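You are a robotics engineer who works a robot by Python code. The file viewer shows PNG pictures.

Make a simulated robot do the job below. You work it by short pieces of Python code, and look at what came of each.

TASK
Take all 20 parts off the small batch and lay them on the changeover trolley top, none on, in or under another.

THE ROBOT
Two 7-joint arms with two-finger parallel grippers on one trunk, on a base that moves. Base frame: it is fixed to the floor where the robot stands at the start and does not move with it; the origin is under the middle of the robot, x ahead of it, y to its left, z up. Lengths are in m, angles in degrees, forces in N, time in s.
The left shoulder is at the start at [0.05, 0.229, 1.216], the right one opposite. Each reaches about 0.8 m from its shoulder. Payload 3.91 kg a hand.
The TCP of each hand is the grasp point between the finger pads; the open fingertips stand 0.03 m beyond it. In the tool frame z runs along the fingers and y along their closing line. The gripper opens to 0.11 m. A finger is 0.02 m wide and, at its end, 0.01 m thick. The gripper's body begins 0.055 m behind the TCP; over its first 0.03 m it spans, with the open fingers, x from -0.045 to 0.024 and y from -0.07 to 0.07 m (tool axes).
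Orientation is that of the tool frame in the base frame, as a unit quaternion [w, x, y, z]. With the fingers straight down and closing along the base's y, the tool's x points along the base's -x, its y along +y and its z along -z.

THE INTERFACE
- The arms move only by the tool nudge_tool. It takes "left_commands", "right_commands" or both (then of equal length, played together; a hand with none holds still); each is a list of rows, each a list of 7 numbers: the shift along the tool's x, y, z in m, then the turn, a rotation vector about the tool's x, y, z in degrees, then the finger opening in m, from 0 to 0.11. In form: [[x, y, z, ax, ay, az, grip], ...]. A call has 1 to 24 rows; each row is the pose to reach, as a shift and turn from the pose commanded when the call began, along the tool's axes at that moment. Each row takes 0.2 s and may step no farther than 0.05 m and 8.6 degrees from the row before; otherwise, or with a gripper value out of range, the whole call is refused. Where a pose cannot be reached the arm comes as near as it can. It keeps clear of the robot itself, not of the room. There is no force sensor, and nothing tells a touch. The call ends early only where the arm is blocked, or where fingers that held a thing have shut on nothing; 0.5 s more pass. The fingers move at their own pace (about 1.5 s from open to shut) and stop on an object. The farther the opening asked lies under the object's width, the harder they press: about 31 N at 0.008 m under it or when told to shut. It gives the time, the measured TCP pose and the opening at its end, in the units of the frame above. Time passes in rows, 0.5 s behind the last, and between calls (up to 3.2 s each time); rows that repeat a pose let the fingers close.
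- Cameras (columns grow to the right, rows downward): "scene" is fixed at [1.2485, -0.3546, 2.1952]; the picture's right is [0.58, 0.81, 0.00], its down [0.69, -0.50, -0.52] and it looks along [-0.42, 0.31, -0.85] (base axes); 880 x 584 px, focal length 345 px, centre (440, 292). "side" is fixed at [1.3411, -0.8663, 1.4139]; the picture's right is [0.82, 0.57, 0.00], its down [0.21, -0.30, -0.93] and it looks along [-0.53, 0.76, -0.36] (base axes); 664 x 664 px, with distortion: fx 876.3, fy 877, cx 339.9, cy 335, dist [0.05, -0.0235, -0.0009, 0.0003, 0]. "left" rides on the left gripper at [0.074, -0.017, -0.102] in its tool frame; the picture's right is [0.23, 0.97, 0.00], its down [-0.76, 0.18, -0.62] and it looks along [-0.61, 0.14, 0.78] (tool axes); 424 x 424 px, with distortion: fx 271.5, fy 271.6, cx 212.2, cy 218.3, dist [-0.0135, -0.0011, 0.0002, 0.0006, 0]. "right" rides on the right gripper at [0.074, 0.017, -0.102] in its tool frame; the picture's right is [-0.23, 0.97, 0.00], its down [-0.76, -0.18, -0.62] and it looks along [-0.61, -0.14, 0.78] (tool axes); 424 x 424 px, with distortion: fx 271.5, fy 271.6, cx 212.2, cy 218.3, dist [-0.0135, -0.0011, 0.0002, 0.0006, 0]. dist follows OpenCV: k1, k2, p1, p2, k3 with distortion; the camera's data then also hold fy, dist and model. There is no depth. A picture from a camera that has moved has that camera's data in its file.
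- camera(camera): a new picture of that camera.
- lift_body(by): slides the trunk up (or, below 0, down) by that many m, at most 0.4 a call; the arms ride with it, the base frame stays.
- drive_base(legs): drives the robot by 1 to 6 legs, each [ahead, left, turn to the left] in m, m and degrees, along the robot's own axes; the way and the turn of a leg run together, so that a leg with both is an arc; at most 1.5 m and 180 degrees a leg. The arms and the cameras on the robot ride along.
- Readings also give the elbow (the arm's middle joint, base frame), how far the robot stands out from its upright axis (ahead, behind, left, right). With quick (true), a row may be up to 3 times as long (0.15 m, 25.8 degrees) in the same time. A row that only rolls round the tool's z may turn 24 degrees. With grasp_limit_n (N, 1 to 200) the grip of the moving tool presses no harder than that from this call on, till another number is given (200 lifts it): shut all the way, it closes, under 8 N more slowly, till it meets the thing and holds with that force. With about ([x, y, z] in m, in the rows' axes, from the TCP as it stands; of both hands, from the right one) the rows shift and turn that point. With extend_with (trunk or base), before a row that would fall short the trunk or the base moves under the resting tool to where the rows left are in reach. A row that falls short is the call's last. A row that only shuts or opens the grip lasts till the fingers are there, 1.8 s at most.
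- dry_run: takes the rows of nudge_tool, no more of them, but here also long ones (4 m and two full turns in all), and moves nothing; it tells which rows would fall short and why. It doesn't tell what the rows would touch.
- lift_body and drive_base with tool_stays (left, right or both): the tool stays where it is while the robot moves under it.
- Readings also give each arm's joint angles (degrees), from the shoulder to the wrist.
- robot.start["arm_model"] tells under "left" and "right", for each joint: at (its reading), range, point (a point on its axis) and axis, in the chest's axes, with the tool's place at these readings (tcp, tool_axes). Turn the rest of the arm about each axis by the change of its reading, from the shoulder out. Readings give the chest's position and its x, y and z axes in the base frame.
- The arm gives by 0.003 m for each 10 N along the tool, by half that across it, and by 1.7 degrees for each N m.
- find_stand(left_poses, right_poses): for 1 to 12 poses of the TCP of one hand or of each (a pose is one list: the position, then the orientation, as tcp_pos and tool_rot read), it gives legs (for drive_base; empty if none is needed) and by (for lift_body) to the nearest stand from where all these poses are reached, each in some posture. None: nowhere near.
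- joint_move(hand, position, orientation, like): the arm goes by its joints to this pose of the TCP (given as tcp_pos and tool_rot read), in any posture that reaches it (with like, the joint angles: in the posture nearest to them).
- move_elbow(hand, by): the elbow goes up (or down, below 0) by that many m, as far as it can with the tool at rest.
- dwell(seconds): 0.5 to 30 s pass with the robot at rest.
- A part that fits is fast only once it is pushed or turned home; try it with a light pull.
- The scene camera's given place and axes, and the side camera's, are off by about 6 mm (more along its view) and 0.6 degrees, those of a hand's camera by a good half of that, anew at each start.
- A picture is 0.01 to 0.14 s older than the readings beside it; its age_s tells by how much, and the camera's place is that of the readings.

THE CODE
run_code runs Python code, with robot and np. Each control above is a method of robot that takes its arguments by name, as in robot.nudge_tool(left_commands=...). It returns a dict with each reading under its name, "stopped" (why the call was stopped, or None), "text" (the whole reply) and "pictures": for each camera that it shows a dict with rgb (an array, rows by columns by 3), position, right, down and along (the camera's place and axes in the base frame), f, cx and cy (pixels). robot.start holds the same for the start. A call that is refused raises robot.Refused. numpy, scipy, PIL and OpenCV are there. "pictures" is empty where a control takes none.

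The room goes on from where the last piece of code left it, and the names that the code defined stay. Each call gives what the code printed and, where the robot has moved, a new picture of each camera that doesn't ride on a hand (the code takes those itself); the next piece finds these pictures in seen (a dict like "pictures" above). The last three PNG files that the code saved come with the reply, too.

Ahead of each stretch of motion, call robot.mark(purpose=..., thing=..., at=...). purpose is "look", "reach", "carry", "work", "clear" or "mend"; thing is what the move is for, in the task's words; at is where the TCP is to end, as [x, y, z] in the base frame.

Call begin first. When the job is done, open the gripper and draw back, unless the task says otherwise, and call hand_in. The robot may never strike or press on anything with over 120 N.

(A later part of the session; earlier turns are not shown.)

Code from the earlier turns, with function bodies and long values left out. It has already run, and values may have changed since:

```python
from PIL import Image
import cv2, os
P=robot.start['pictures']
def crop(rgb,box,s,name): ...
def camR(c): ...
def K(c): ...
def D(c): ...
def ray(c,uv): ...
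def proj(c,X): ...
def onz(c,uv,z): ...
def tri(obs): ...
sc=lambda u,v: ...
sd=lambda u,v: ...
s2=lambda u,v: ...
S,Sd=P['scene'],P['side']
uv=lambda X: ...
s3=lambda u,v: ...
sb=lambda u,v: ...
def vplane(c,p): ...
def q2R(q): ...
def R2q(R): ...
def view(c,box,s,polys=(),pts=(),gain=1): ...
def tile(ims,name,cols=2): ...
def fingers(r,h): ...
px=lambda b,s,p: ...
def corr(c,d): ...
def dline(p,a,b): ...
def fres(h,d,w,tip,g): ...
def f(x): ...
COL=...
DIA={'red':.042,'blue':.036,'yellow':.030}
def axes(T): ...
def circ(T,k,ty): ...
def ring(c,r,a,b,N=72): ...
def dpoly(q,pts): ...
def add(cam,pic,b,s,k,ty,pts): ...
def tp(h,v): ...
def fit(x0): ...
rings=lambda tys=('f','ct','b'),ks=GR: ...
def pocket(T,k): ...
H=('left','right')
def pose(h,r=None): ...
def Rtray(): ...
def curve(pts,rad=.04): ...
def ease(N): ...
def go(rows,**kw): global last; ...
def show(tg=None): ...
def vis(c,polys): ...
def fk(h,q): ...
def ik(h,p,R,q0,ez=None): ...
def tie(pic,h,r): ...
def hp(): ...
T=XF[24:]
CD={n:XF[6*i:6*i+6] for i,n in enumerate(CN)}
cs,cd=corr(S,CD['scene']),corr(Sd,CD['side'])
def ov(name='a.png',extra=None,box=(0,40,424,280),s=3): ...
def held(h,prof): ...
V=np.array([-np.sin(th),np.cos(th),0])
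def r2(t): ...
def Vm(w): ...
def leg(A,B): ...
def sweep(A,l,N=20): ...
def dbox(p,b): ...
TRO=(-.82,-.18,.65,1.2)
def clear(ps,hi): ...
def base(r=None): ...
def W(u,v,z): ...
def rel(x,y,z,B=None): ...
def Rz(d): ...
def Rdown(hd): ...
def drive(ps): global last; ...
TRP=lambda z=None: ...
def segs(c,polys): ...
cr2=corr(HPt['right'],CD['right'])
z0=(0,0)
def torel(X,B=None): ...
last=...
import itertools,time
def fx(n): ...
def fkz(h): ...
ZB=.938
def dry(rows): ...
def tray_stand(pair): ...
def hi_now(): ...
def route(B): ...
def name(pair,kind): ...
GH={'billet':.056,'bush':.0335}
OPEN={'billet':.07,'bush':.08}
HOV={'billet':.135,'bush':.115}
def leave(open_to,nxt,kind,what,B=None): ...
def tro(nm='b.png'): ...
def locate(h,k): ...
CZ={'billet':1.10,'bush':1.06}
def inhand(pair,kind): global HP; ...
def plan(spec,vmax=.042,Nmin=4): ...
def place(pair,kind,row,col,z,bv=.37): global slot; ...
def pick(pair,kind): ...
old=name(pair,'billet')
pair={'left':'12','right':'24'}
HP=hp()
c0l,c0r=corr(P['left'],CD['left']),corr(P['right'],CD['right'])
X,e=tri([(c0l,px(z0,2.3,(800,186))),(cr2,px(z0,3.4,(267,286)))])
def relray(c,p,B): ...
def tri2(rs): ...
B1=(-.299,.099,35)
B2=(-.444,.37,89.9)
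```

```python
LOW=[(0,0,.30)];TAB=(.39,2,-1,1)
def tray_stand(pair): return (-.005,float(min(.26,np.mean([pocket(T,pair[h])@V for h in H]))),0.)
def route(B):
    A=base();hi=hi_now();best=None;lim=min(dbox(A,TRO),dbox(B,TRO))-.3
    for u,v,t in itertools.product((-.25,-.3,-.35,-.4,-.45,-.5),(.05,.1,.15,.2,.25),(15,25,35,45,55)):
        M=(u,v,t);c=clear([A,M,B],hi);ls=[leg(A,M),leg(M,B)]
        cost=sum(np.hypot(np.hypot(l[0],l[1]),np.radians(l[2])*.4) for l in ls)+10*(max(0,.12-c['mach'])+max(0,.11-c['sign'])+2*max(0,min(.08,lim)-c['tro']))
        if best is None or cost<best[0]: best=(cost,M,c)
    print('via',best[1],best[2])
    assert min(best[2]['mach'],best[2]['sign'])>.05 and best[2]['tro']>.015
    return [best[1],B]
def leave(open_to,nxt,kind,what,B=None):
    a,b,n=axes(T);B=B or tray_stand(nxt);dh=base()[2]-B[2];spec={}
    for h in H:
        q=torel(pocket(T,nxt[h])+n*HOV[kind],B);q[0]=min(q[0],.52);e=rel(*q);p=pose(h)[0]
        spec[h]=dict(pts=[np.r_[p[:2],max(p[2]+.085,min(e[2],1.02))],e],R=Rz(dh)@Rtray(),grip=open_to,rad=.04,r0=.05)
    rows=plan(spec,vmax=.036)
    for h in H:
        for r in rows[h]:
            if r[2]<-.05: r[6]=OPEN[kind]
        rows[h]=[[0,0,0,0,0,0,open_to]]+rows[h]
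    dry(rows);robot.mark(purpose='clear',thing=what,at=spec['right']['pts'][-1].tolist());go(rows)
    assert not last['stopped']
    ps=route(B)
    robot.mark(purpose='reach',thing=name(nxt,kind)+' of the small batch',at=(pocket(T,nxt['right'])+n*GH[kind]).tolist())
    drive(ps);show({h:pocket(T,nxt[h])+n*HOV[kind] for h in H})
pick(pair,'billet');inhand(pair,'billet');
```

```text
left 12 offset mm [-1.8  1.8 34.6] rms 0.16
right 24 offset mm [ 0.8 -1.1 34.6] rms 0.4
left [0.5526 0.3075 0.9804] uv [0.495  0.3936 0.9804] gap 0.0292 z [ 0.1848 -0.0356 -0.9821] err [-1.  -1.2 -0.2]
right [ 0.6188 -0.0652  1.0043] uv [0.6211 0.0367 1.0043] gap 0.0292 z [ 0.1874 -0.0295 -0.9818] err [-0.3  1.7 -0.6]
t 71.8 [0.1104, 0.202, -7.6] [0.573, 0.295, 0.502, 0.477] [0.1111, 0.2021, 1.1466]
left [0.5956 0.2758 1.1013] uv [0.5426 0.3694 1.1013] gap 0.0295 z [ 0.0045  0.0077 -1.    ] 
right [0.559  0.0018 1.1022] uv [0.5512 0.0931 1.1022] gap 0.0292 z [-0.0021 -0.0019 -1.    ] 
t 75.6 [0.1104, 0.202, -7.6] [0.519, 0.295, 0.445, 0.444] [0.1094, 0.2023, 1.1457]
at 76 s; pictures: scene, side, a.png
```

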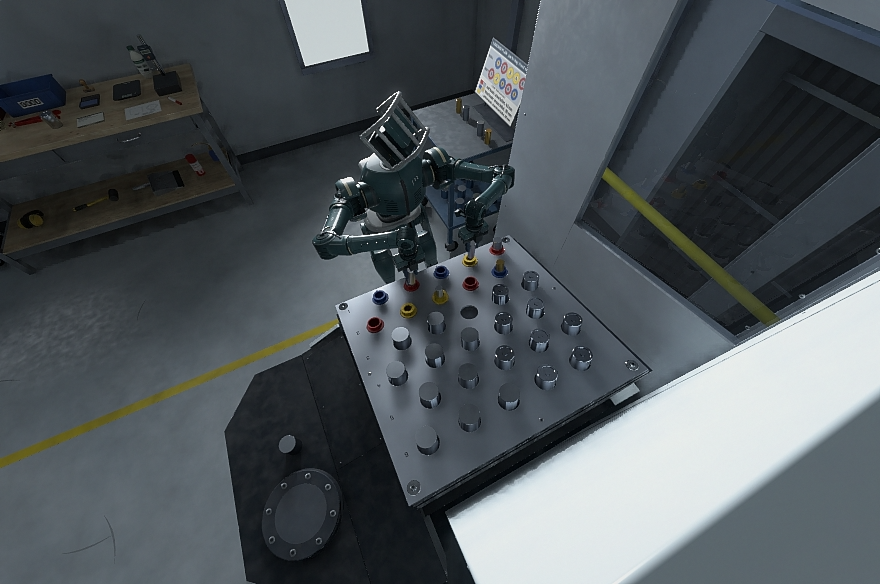

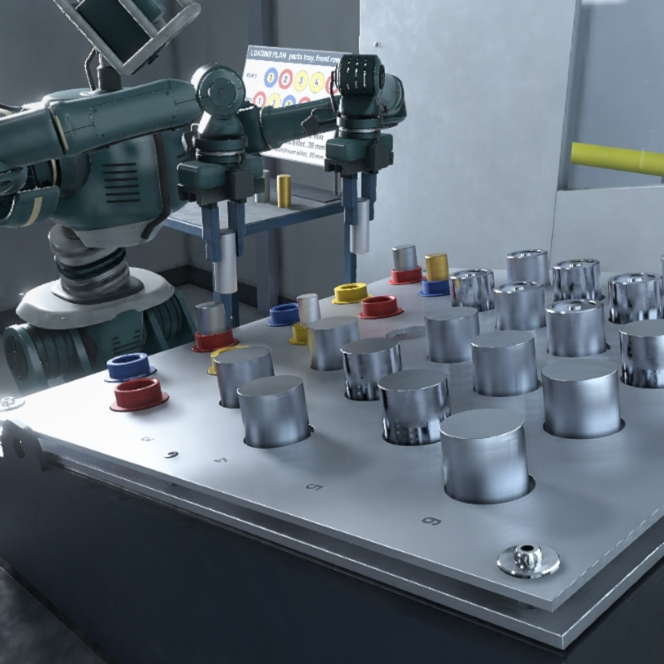

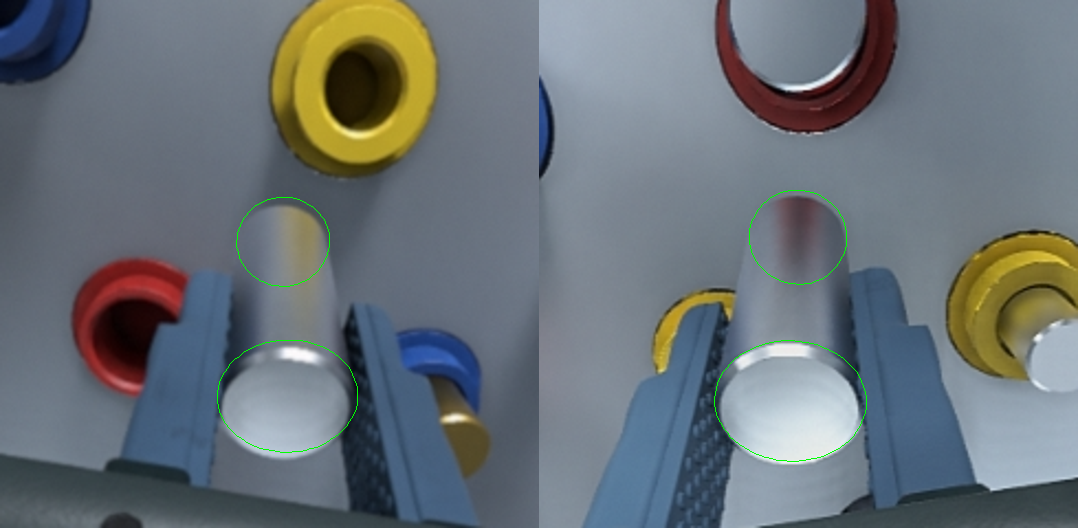

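```python
place(pair,'billet','C',0,{h:ZB-.0035 for h in H},bv=.32)
inhand(pair,'billet');tro()
```

```text
via (-0.25, 0.1, 35) {'tro': 0.03, 'tab': 0.015, 'sign': 0.169, 'mach': 0.136}
base [-0.561  0.32  89.716] asked [-0.56  0.32 90.  ] t 81.7
left [-0.58    1.0086  0.9377] uv [-0.7369  0.9003  0.9377] gap 0.0295 z [-0.0002 -0.0028 -1.    ] err [0.1 0.3 3.2]
right [-0.3083  0.9636  0.9361] uv [-0.4615  0.9003  0.9361] gap 0.0292 z [ 0.0028 -0.0002 -1.    ] err [-0.5  0.4  1.6]
t 84.1 [-0.5046, 0.4076, 80.1] [0.63, 0.295, 0.415, 0.357] [-0.5024, 0.4063, 1.1472]
at 84 s; pictures: scene, side, a.png, b.png
```

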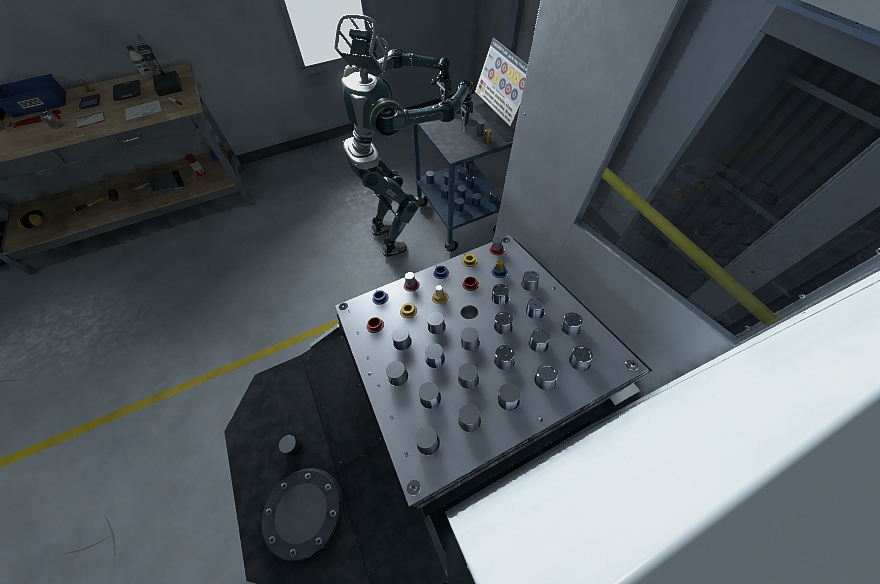

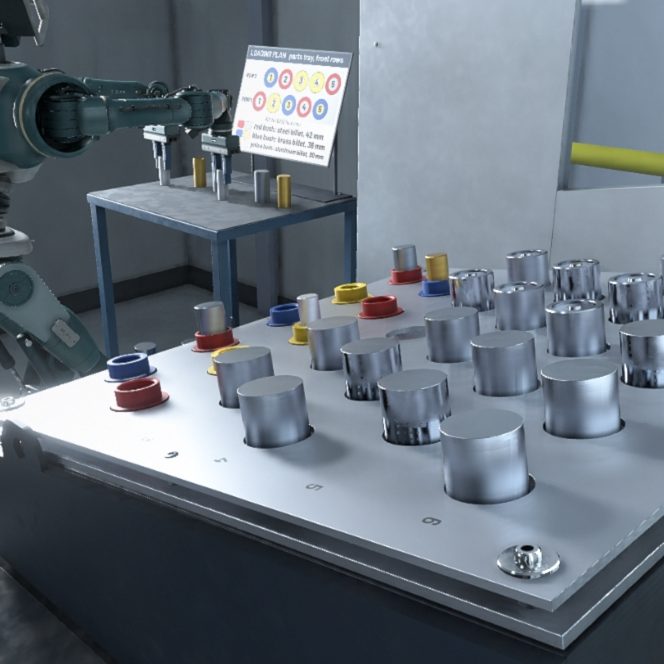

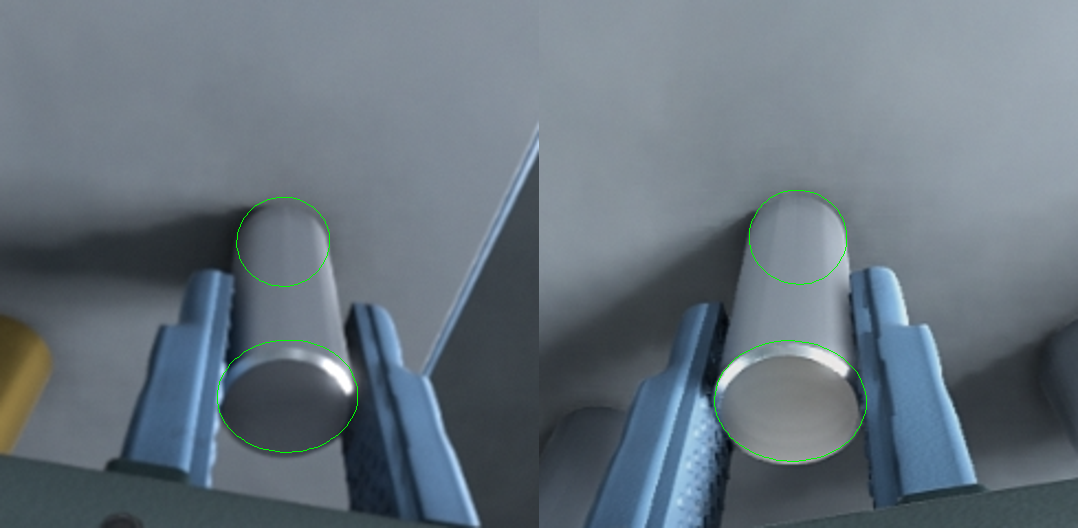

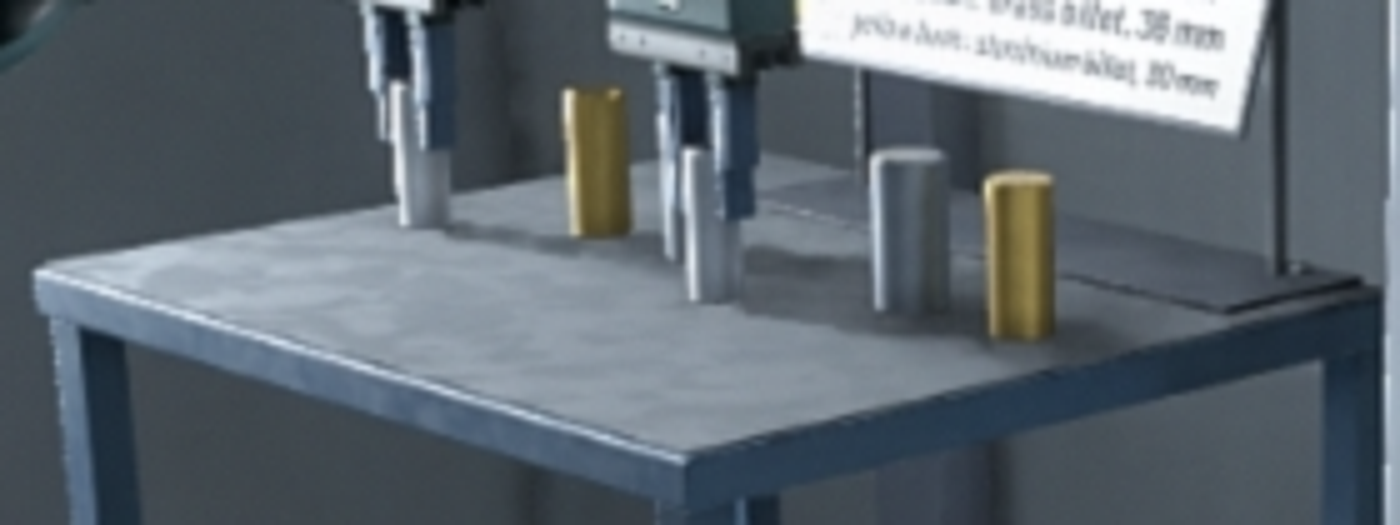

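```python
old=name(pair,'billet');pair={'left':'21','right':'14'}
leave(.06,pair,'billet',old);print(last['left_joint angles'],last['right_joint angles'])
HP=hp();ov(s=2.2);[locate(h,pair[h]) for h in H];
```

```text
via (-0.3, 0.1, 25) {'tro': 0.03, 'tab': 0.095, 'sign': 0.11, 'mach': 0.09}
base [-0.002  0.258 -0.498] asked [-0.005  0.26   0.   ] t 92.6
left [0.5852 0.3735 1.0796] uv [0.5163 0.4641 1.0796] gap 0.0706 z [ 0.1891 -0.0318 -0.9814] err [-91.    8.3  -3.8]
right [0.4902 0.0161 1.0584] uv [0.481  0.0959 1.0584] gap 0.0705 z [ 0.187  -0.0324 -0.9818] err [-2.2 -7.4 -1.2]
t 92.6 [0.0369, 0.2583, -9.9] [0.55, 0.295, 0.492, 0.472] [0.0398, 0.2549, 1.1457]
[103.0, 43.5, -86.5, 93.4, -88.3, 94.7, -129.8] [103.3, 39.7, -89.3, 101.2, -87.7, 91.7, -118.3]
left 21 offset mm [-0.3  0.5 34.4] rms 0.35
right 14 offset mm [ 0.5 -0.8 34.8] rms 0.22
at 93 s; pictures: scene, side, a.png
```

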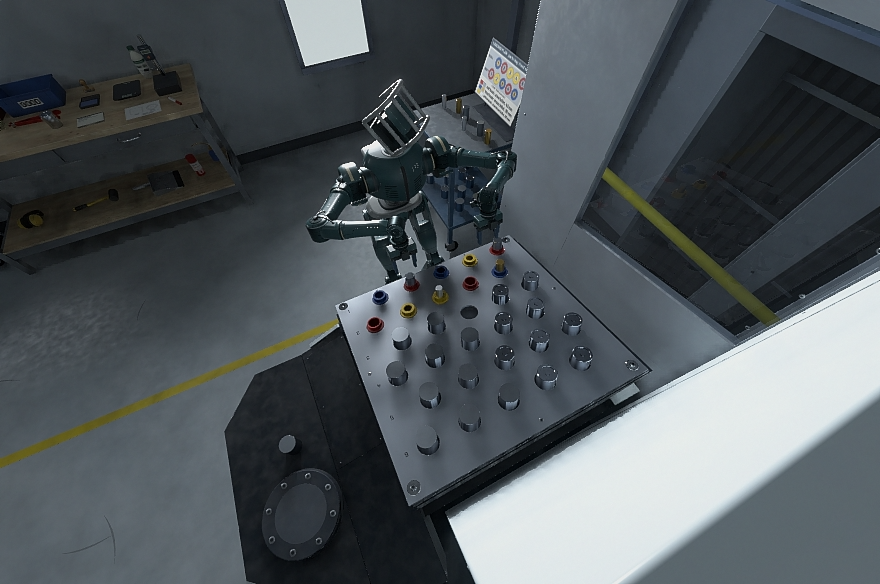

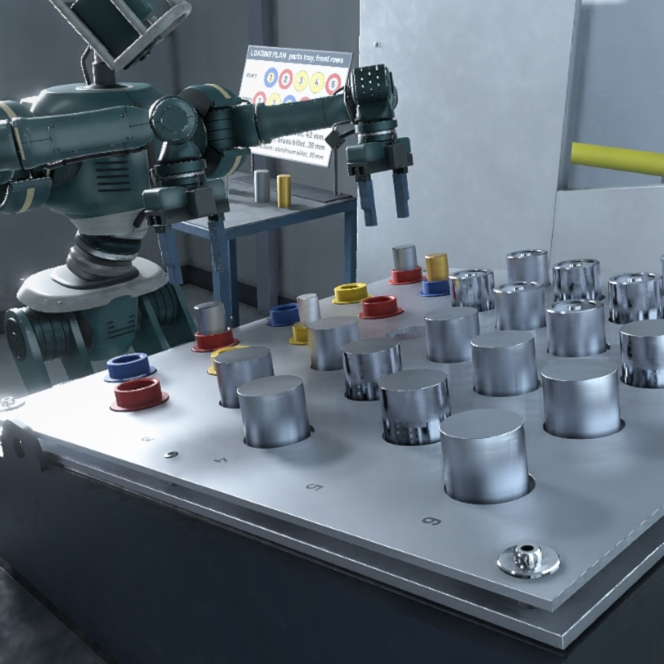

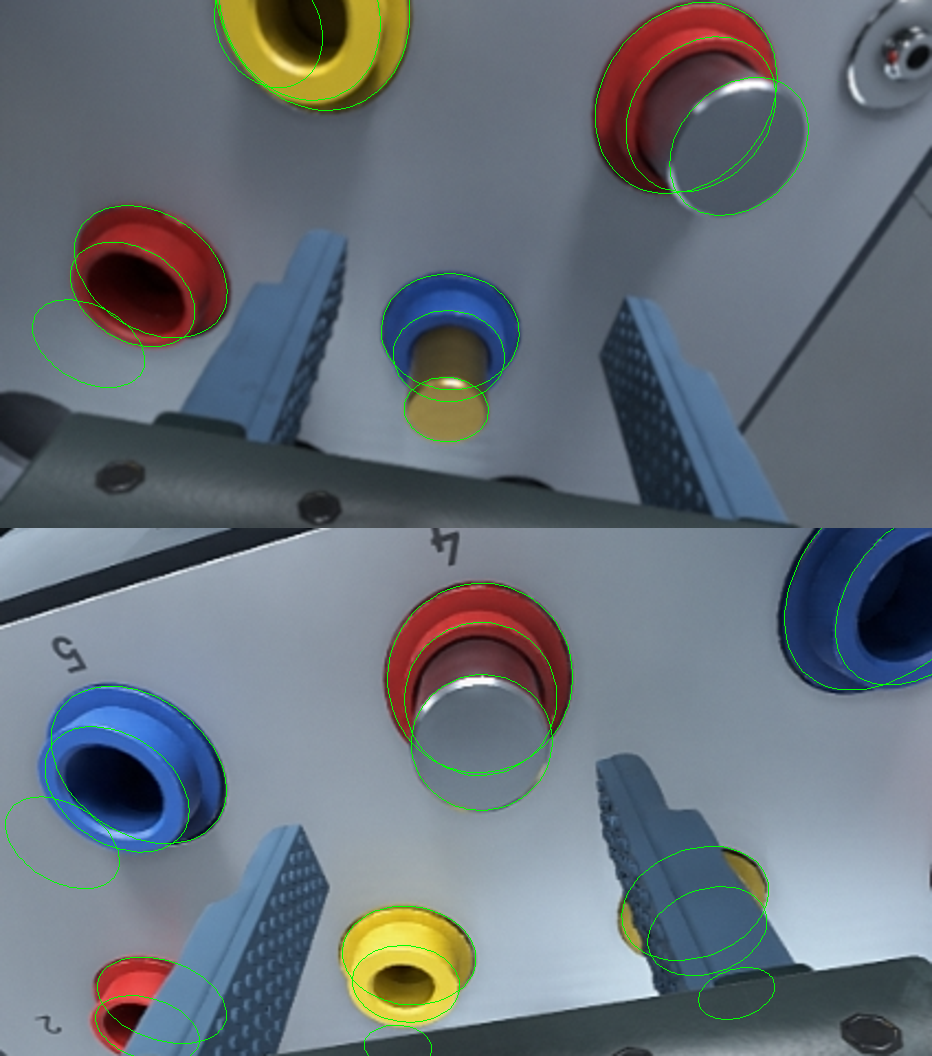

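```python
pick(pair,'billet');inhand(pair,'billet');view(fx('side'),(95,335,185,420),10,rings(('f','ct'),['15','25'])).save('b.png')
```

```text
left 21 offset mm [-0.3  0.5 34.4] rms 0.35
right 14 offset mm [ 0.5 -0.8 34.8] rms 0.22
left [0.6893 0.363  1.004 ] uv [0.6208 0.4707 1.004 ] gap 0.0359 z [ 0.189  -0.0322 -0.9815] err [-1.2 -0.3 -0.7]
right [0.5073 0.0199 0.9799] uv [0.4972 0.1025 0.9799] gap 0.0416 z [ 0.1871 -0.0318 -0.9818] err [ 0.1 -0.3 -1.1]
t 96.0 [0.0373, 0.2584, -9.9] [0.655, 0.295, 0.431, 0.466] [0.04, 0.255, 1.1457]
left [0.5288 0.3105 1.101 ] uv [0.471  0.3927 1.101 ] gap 0.0359 z [ 0.  0. -1.] 
right [0.4799 0.038  1.1015] uv [0.4672 0.1159 1.1015] gap 0.0416 z [-0.0038  0.0023 -1.    ] 
t 100.3 [0.0373, 0.2584, -9.9] [0.519, 0.295, 0.446, 0.445] [0.0399, 0.2544, 1.1478]
at 100 s; pictures: scene, side, a.png, b.png
```

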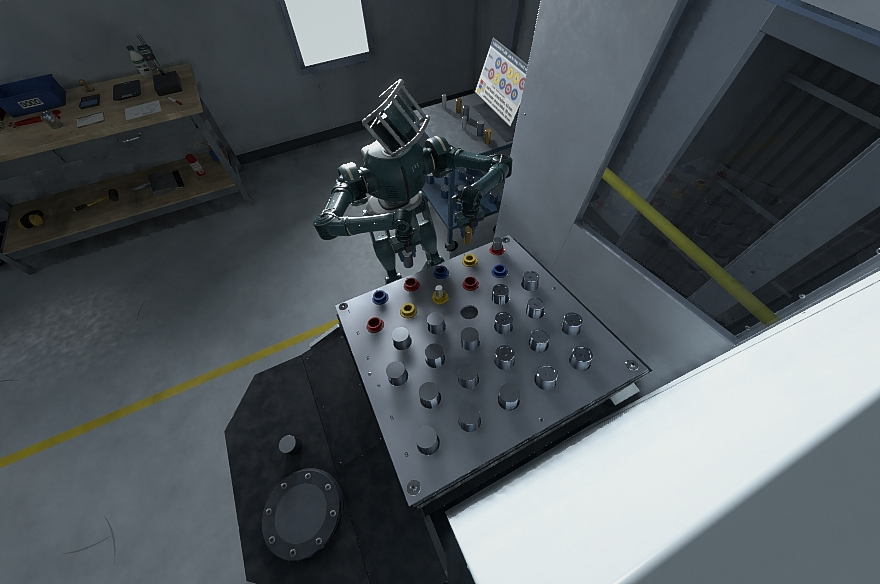

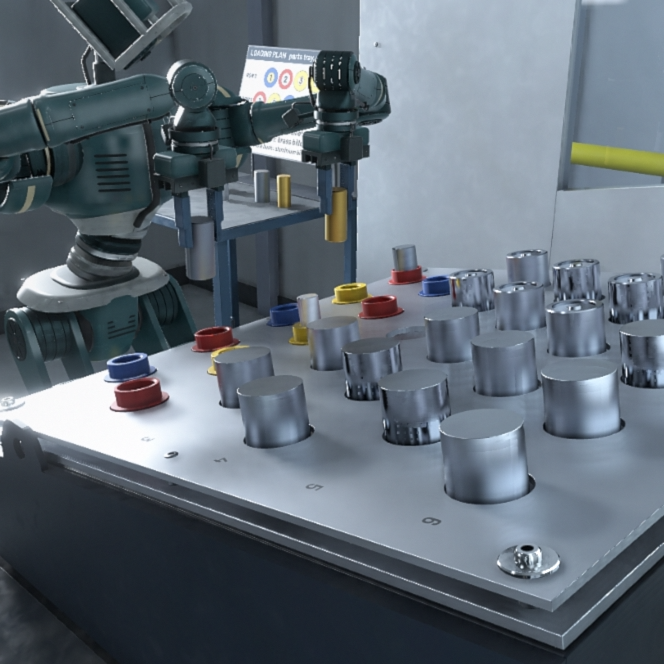

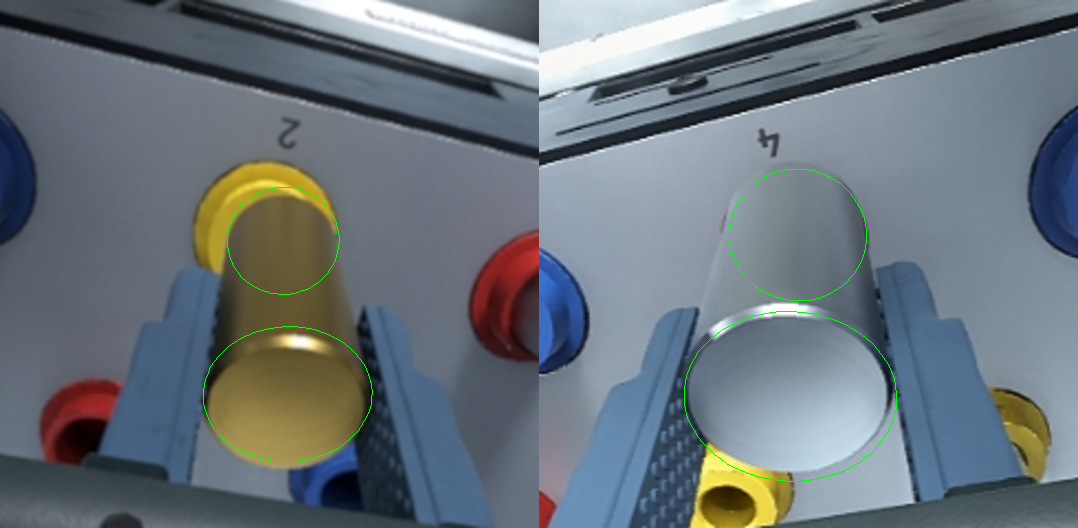

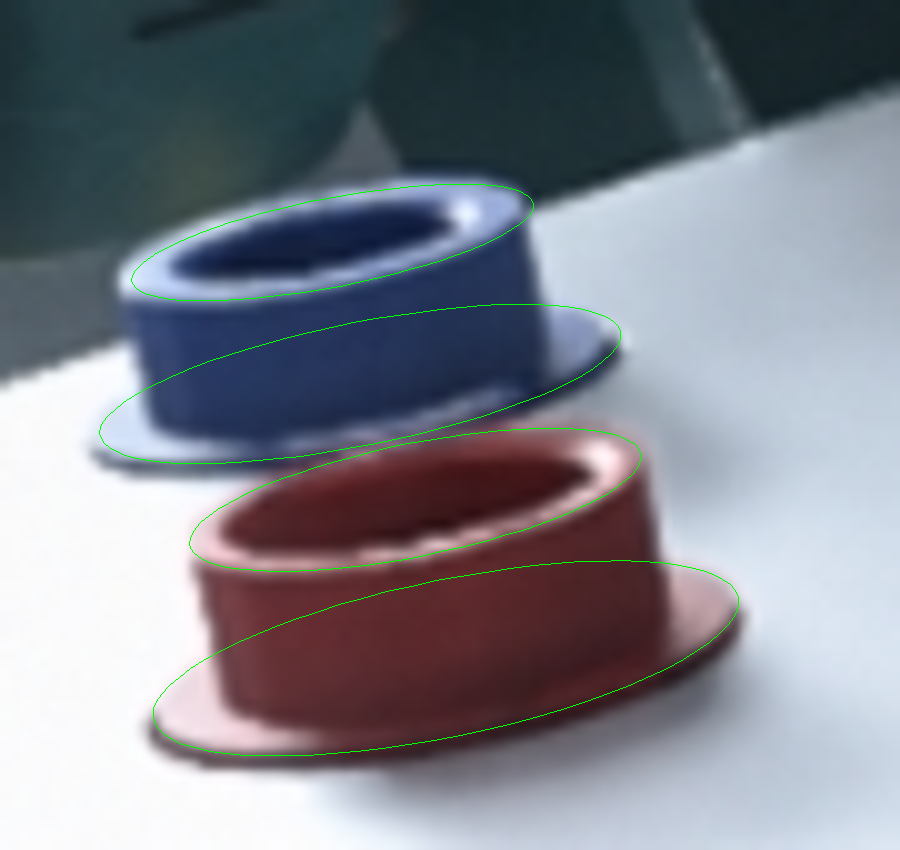

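```python
ex=sum([held(h,[(-.005,DIA[COL[pair[h]]]/2),(.080,DIA[COL[pair[h]]]/2)]) for h in H],[]);c=fx('side')
def sidecheck(ex,nm='b.png'):
    c=fx('side');ims=[]
    for h in H:
        x,y=proj(c,pose(h)[0])[0].astype(int);ims.append(view(c,(x-35,y-15,x+40,y+70),8,ex+fingers(last,h)))
    tile(ims,nm)
sidecheck(ex)
```

```text
at 100 s; pictures: b.png
```

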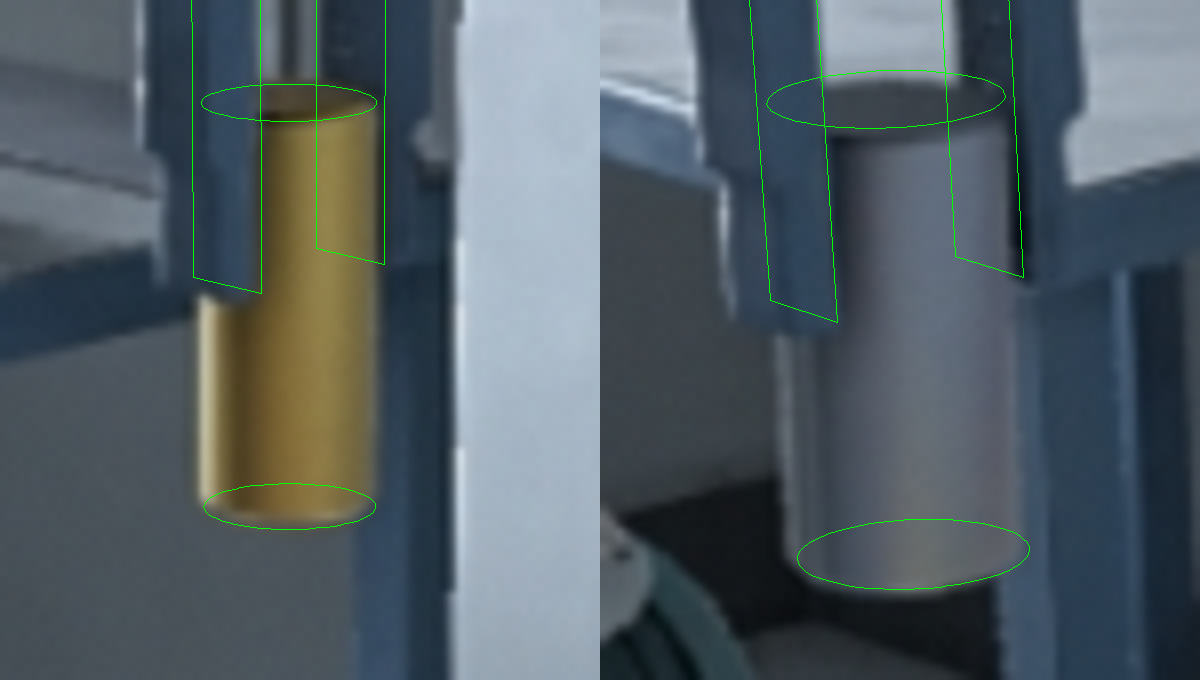

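```python
place(pair,'billet','C',1,{'left':ZB-.0035,'right':ZB-.0015},bv=.32)
inhand(pair,'billet');tro()
```

```text
via (-0.25, 0.15, 25) {'tro': 0.03, 'tab': 0.092, 'sign': 0.161, 'mach': 0.128}
base [-0.509  0.32  89.908] asked [-0.507  0.32  90.   ] t 105.0
left [-0.4897  0.9927  0.937 ] uv [-0.6453  0.8994  0.937 ] gap 0.0359 z [ 0.  0. -1.] err [-0.4 -0.6  2.5]
right [-0.2142  0.948   0.9394] uv [-0.3662  0.9003  0.9394] gap 0.0416 z [-0.0008  0.0072 -1.    ] err [ 2.9 -0.2  2.9]
t 107.2 [-0.4474, 0.3947, 80.4] [0.629, 0.295, 0.389, 0.391] [-0.4482, 0.3987, 1.1465]
at 107 s; pictures: scene, side, a.png, b.png
```

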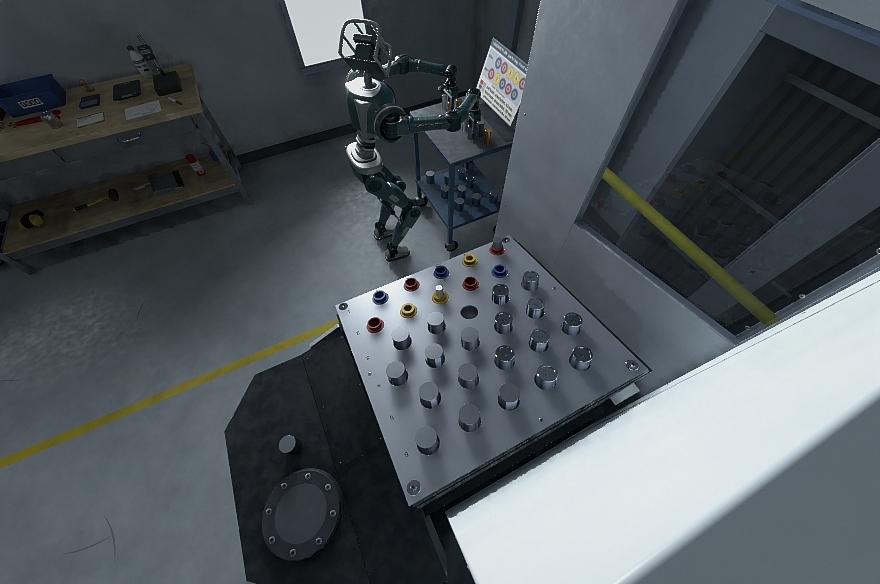

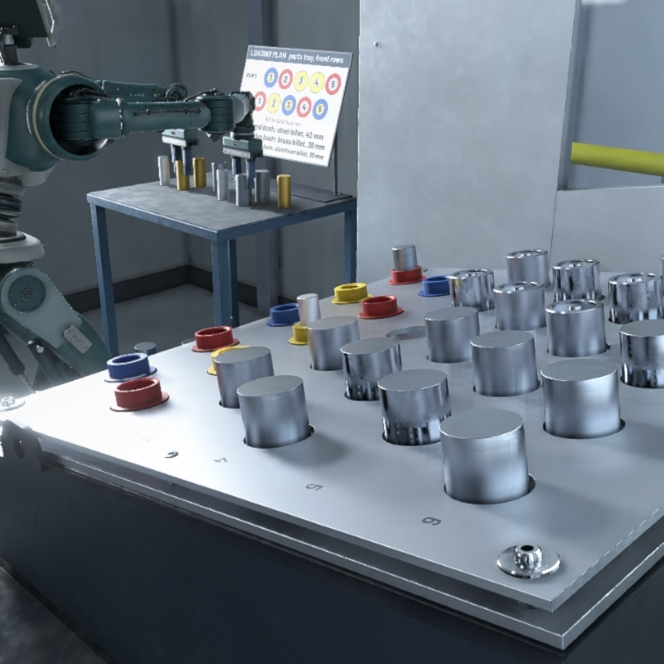

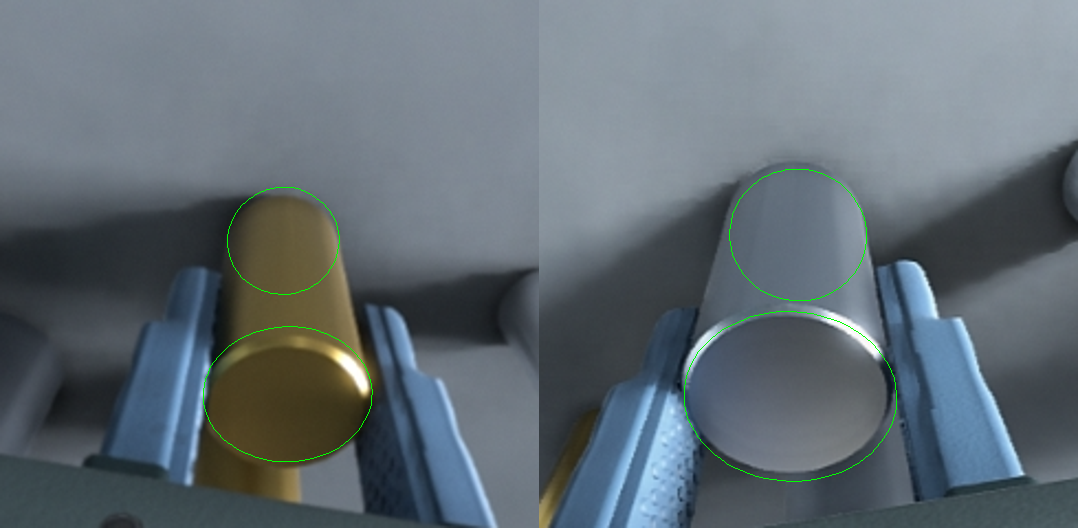

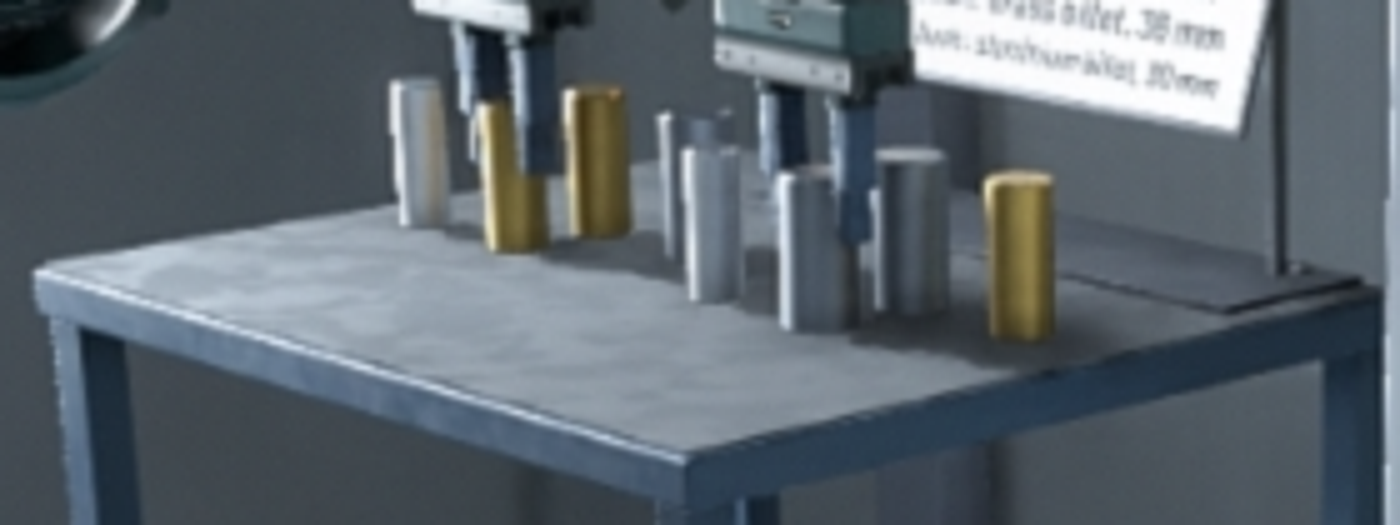

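```python
def tray_stand(pair): return (-.005,float(min(.25,np.mean([pocket(T,pair[h])@V for h in H]))),0.)
def leave(open_to,nxt,kind,what,B=None):
    a,b,n=axes(T);B=B or tray_stand(nxt);dh=base()[2]-B[2];spec={}
    for h in H:
        q=torel(pocket(T,nxt[h])+n*HOV[kind],B);q[0]=min(q[0],.52);q[1]=min(q[1],.22);e=rel(*q);p=pose(h)[0]
        spec[h]=dict(pts=[np.r_[p[:2],max(p[2]+.085,min(e[2],1.02))],e],R=Rz(dh)@Rtray(),grip=open_to,rad=.04,r0=.05)
    rows=plan(spec,vmax=.036)
    for h in H:
        for r in rows[h]:
            if r[2]<-.05: r[6]=OPEN[kind]
        rows[h]=[[0,0,0,0,0,0,open_to]]+rows[h]
    dry(rows);robot.mark(purpose='clear',thing=what,at=spec['right']['pts'][-1].tolist());go(rows)
    assert not last['stopped']
    TP=hp();tile([view(TP[h],(0,0,424,280),1.8) for h in ('right','left')],'b.png')
    ps=route(B)
    robot.mark(purpose='reach',thing=name(nxt,kind)+' of the small batch',at=(pocket(T,nxt['right'])+n*GH[kind]).tolist())
    drive(ps);show({h:pocket(T,nxt[h])+n*HOV[kind] for h in H})
old=name(pair,'billet');pair={'left':'11','right':'23'}
leave(.066,pair,'billet',old);print(last['left_joint angles'],last['right_joint angles'])
HP=hp();ov(s=2.2);[locate(h,pair[h]) for h in H];
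```

```text
via (-0.25, 0.15, 15) {'tro': 0.031, 'tab': 0.095, 'sign': 0.12, 'mach': 0.08}
base [-0.005  0.248 -0.22 ] asked [-0.005  0.25   0.   ] t 116.2
left [0.5545 0.3806 1.0584] uv [0.4849 0.4661 1.0584] gap 0.07 z [ 0.1835 -0.0292 -0.9826] err [-10.  -71.3  -1.2]
right [0.5383 0.0923 1.0822] uv [0.516  0.179  1.0822] gap 0.0699 z [ 0.1774 -0.0296 -0.9837] err [-89.7  12.7  -1.2]
t 116.2 [0.0353, 0.2471, -9.6] [0.555, 0.295, 0.511, 0.383] [0.0361, 0.2457, 1.1453]
[101.4, 48.5, -87.0, 101.7, -88.8, 93.3, -126.5] [104.3, 21.2, -87.9, 83.3, -86.8, 93.8, -117.4]
left 11 offset mm [-0.2  0.5 34.7] rms 1.34
right 23 offset mm [-0.2 -1.7 34.6] rms 0.37
at 116 s; pictures: scene, side, b.png, a.png
```

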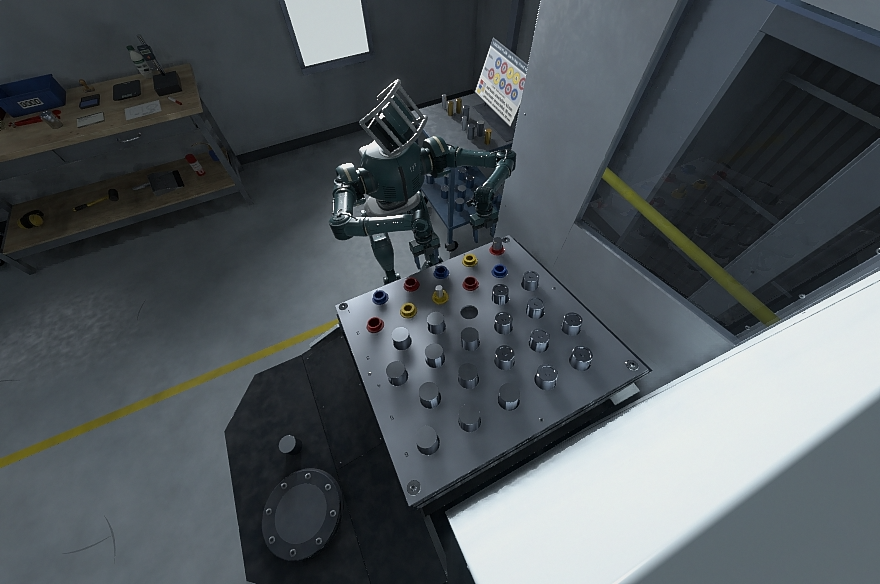

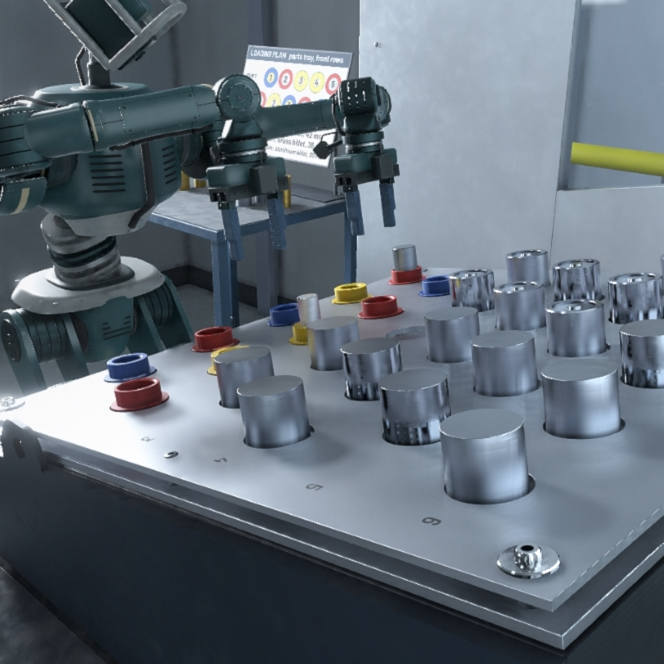

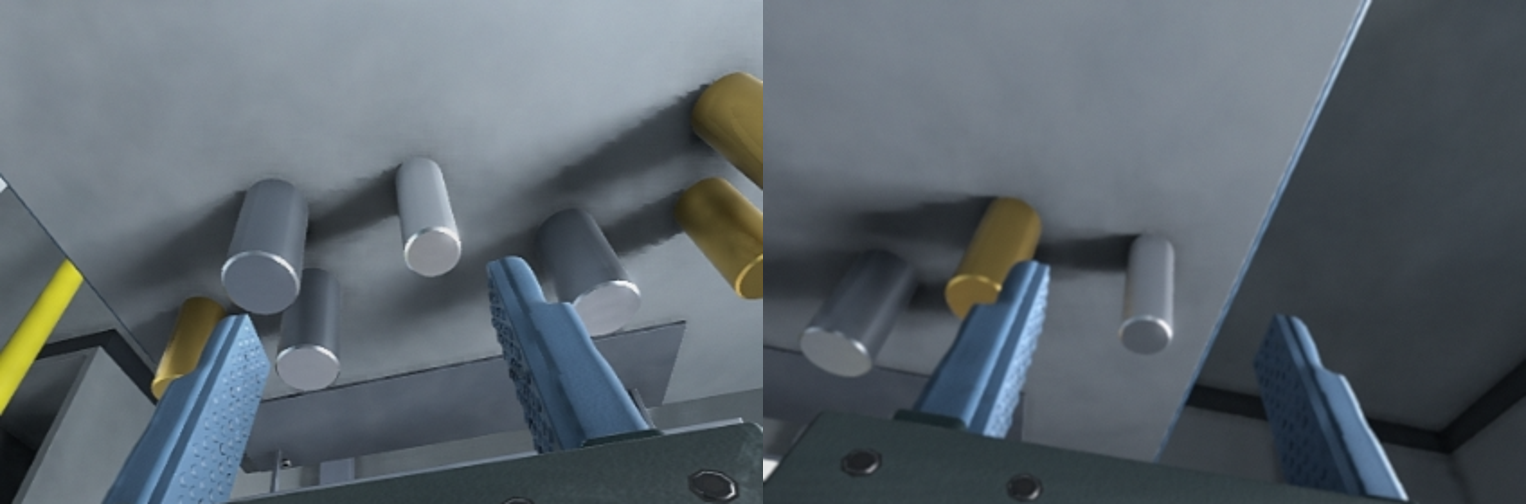

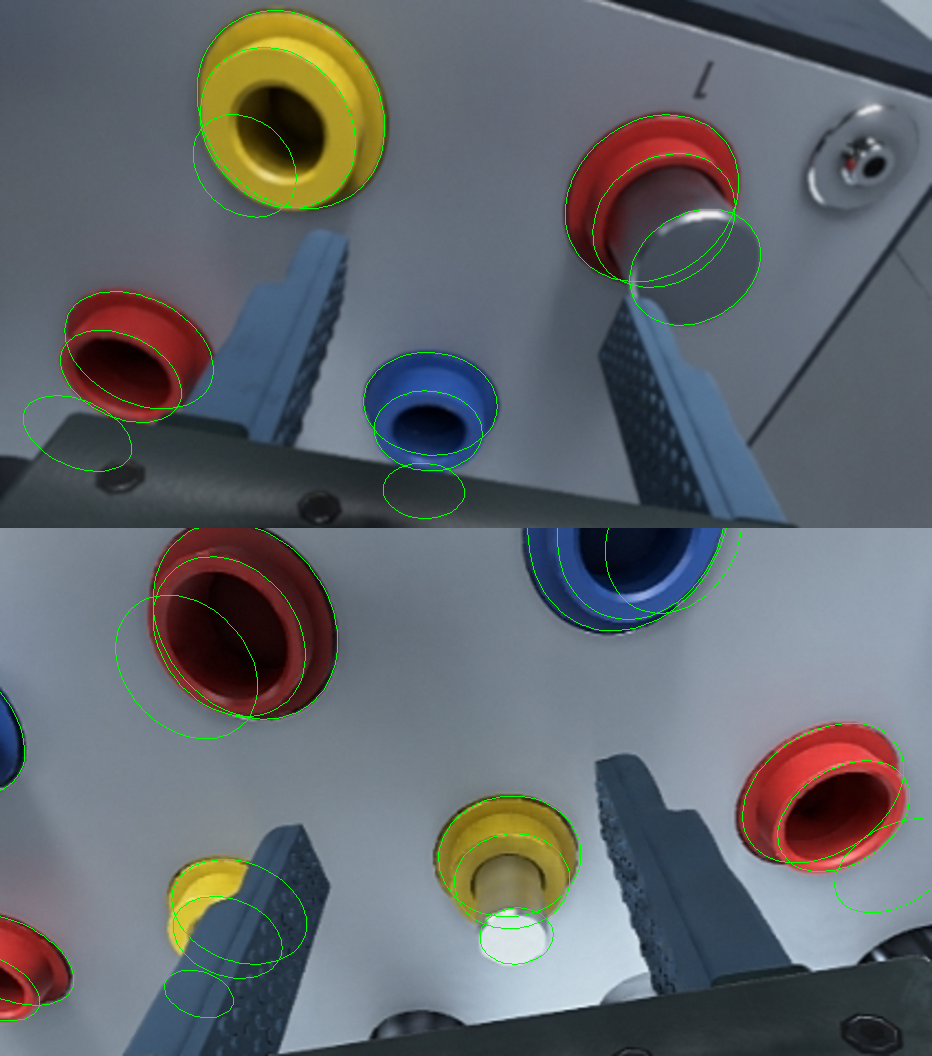

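```python
def pick(pair,kind):
    a,b,n=axes(T);bi=kind=='billet';tg={h:locate(h,pair[h])+n*GH[kind] for h in H}
    wd={h:DIA[COL[pair[h]]] if bi else .054 for h in H}
    rows=plan({h:dict(pts=[tg[h]+n*(.068 if bi else .055),tg[h]],R=Rtray(),grip=OPEN[kind],r1=.03,rad=.03,soft=(.015,1.7)) for h in H},vmax=.03)
    for h in H: rows[h].append(rows[h][-1][:6]+[0.0])
    dry(rows);robot.mark(purpose='reach',thing=name(pair,kind)+' of the small batch',at=tg['right'].tolist());go(rows);show(tg)
    assert not last['stopped'] and all(abs(last[h+'_finger_gap']-wd[h])<.004 for h in H)
    spec={h:dict(pts=[pose(h)[0]+n*(.10 if bi else .08),rel(.47,.138*s,CZ[kind])],R=Rdown(base()[2]),grip=0,rad=.04,r0=.06 if bi else .045,slow=(.04 if bi else .025,5)) for h,s in zip(H,(1,-1))}
    rows=plan(spec,vmax=.036);dry(rows)
    robot.mark(purpose='carry',thing=name(pair,kind)+' to the changeover trolley top',at=spec['right']['pts'][-1].tolist());go(rows);show()
    assert not last['stopped'] and all(abs(last[h+'_finger_gap']-wd[h])<.004 for h in H)
pick(pair,'billet');ex=inhand(pair,'billet');sidecheck(ex)
```

```text
left 11 offset mm [-0.2  0.5 34.7] rms 1.34
right 23 offset mm [-0.2 -1.7 34.6] rms 0.37
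left [0.5801 0.4491 0.9799] uv [0.499  0.5378 0.9799] gap 0.042 z [ 0.1835 -0.0292 -0.9826] err [ 0.8 -0.8 -1.1]
right [0.6422 0.076  1.0046] uv [0.6212 0.1799 1.0046] gap 0.0292 z [ 0.1813 -0.031  -0.9829] err [-0.2  0.6 -0.2]
t 120.2 [0.0358, 0.2471, -9.6] [0.66, 0.295, 0.542, 0.318] [0.0362, 0.246, 1.1453]
STOPPED time: 123.9
left_tcp_pos: [0.5202, 0.3056, 1.1012]
left_tool_rot: [0.001, 0.084, 0.996, -0.001]
left_finger_gap: 0.0001
left_joint angles: [105.4, 33.7, -84.8, 92.1, -76.3, 102.8, -119.3]
left_elbow: [0.401, 0.5733, 1.2169]
right_tcp_pos: [0.4756, 0.0304, 1.1008]
right_tool_rot: [0.004, 0.084, 0.996, 0.0]
right_finger_gap: 0.0292
right_joint angles: [104.5, 33.6, -83.8, 92.3, -77.4, 103.2, -119.0]
right_elbow: [0.2774, -0.1809, 1.2165]
left joints allow a turn about the tool's z of: [50.0, -300.0]
right joints allow a turn about the tool's z of: [310.0, -50.0]
trunk travel left (down, up): [-0.366, 0.137]
robot x, y, heading: [0.0356, 0.2471, -9.6]
stands out: [0.515, 0.295, 0.448, 0.448]
chest position: [0.0363, 0.2457, 1.1453]
chest axes: [[0.9859, -0.1673, -0.0001], [0.1673, 0.9859, 0.0], [0.0001, 0.0, 1.0]]
stopped in row 16 (left hand): the held thing left the tool; the commanded pose is now the measured one
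left [0.5202 0.3056 1.1012] uv [0.4633 0.3865 1.1012] gap 0.0001 z [ 0.0018 -0.0022 -1.    ] 
right [0.4756 0.0304 1.1008] uv [0.4642 0.1077 1.1008] gap 0.0292 z [ 0.008  -0.0007 -1.    ] 
t 123.9 [0.0356, 0.2471, -9.6] [0.515, 0.295, 0.448, 0.448] [0.0363, 0.2457, 1.1453]
Traceback (most recent call last):
  File "code45", line 13, in <module>
    pick(pair,'billet');ex=inhand(pair,'billet');sidecheck(ex)
    ~~~~^^^^^^^^^^^^^^^
  File "code45", line 12, in pick
    assert not last['stopped'] and all(abs(last[h+'_finger_gap']-wd[h])<.004 for h in H)
           ^^^^^^^^^^^^^^^^^^^^^^^^^^^^^^^^^^^^^^^^^^^^^^^^^^^^^^^^^^^^^^^^^^^^^^^^^^^^^
AssertionError
at 124 s; pictures: scene, side
```

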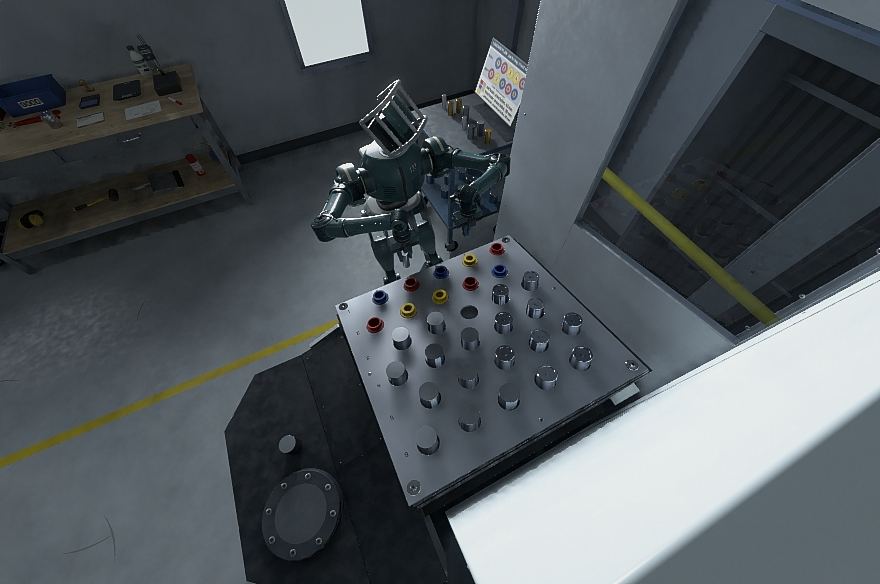

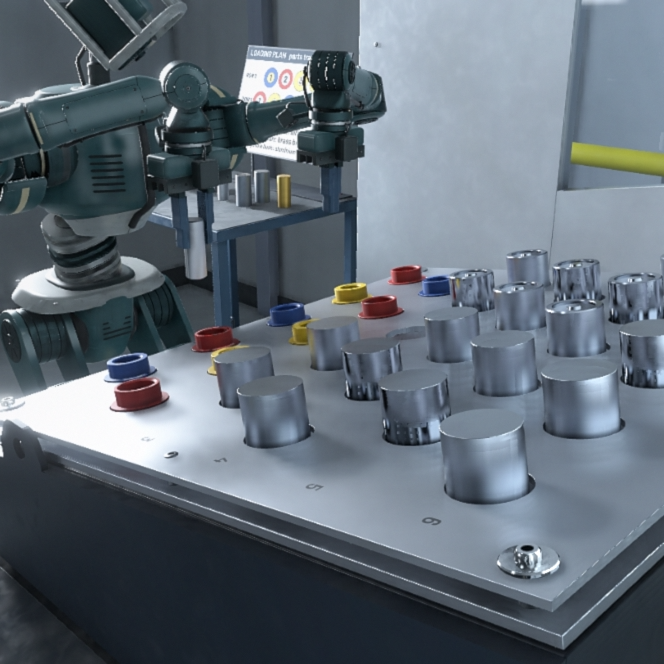

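```python
HP=hp();tile([view(HP[h],(0,0,424,300),2,gain=1.3) for h in ('right','left')],'a.png')
c=fx('scene');view(c,(220,140,560,400),4.5,gain=1.5).save('b.png')
d=np.abs(cv2.GaussianBlur(c['rgb'].astype(float),(0,0),1)-cv2.GaussianBlur(S['rgb'].astype(float),(0,0),1)).sum(2)
Image.fromarray(np.clip(d*2,0,255).astype(np.uint8)).resize((1320,876)).save('c.png')
```

```text
at 125 s; pictures: a.png, b.png, c.png
```

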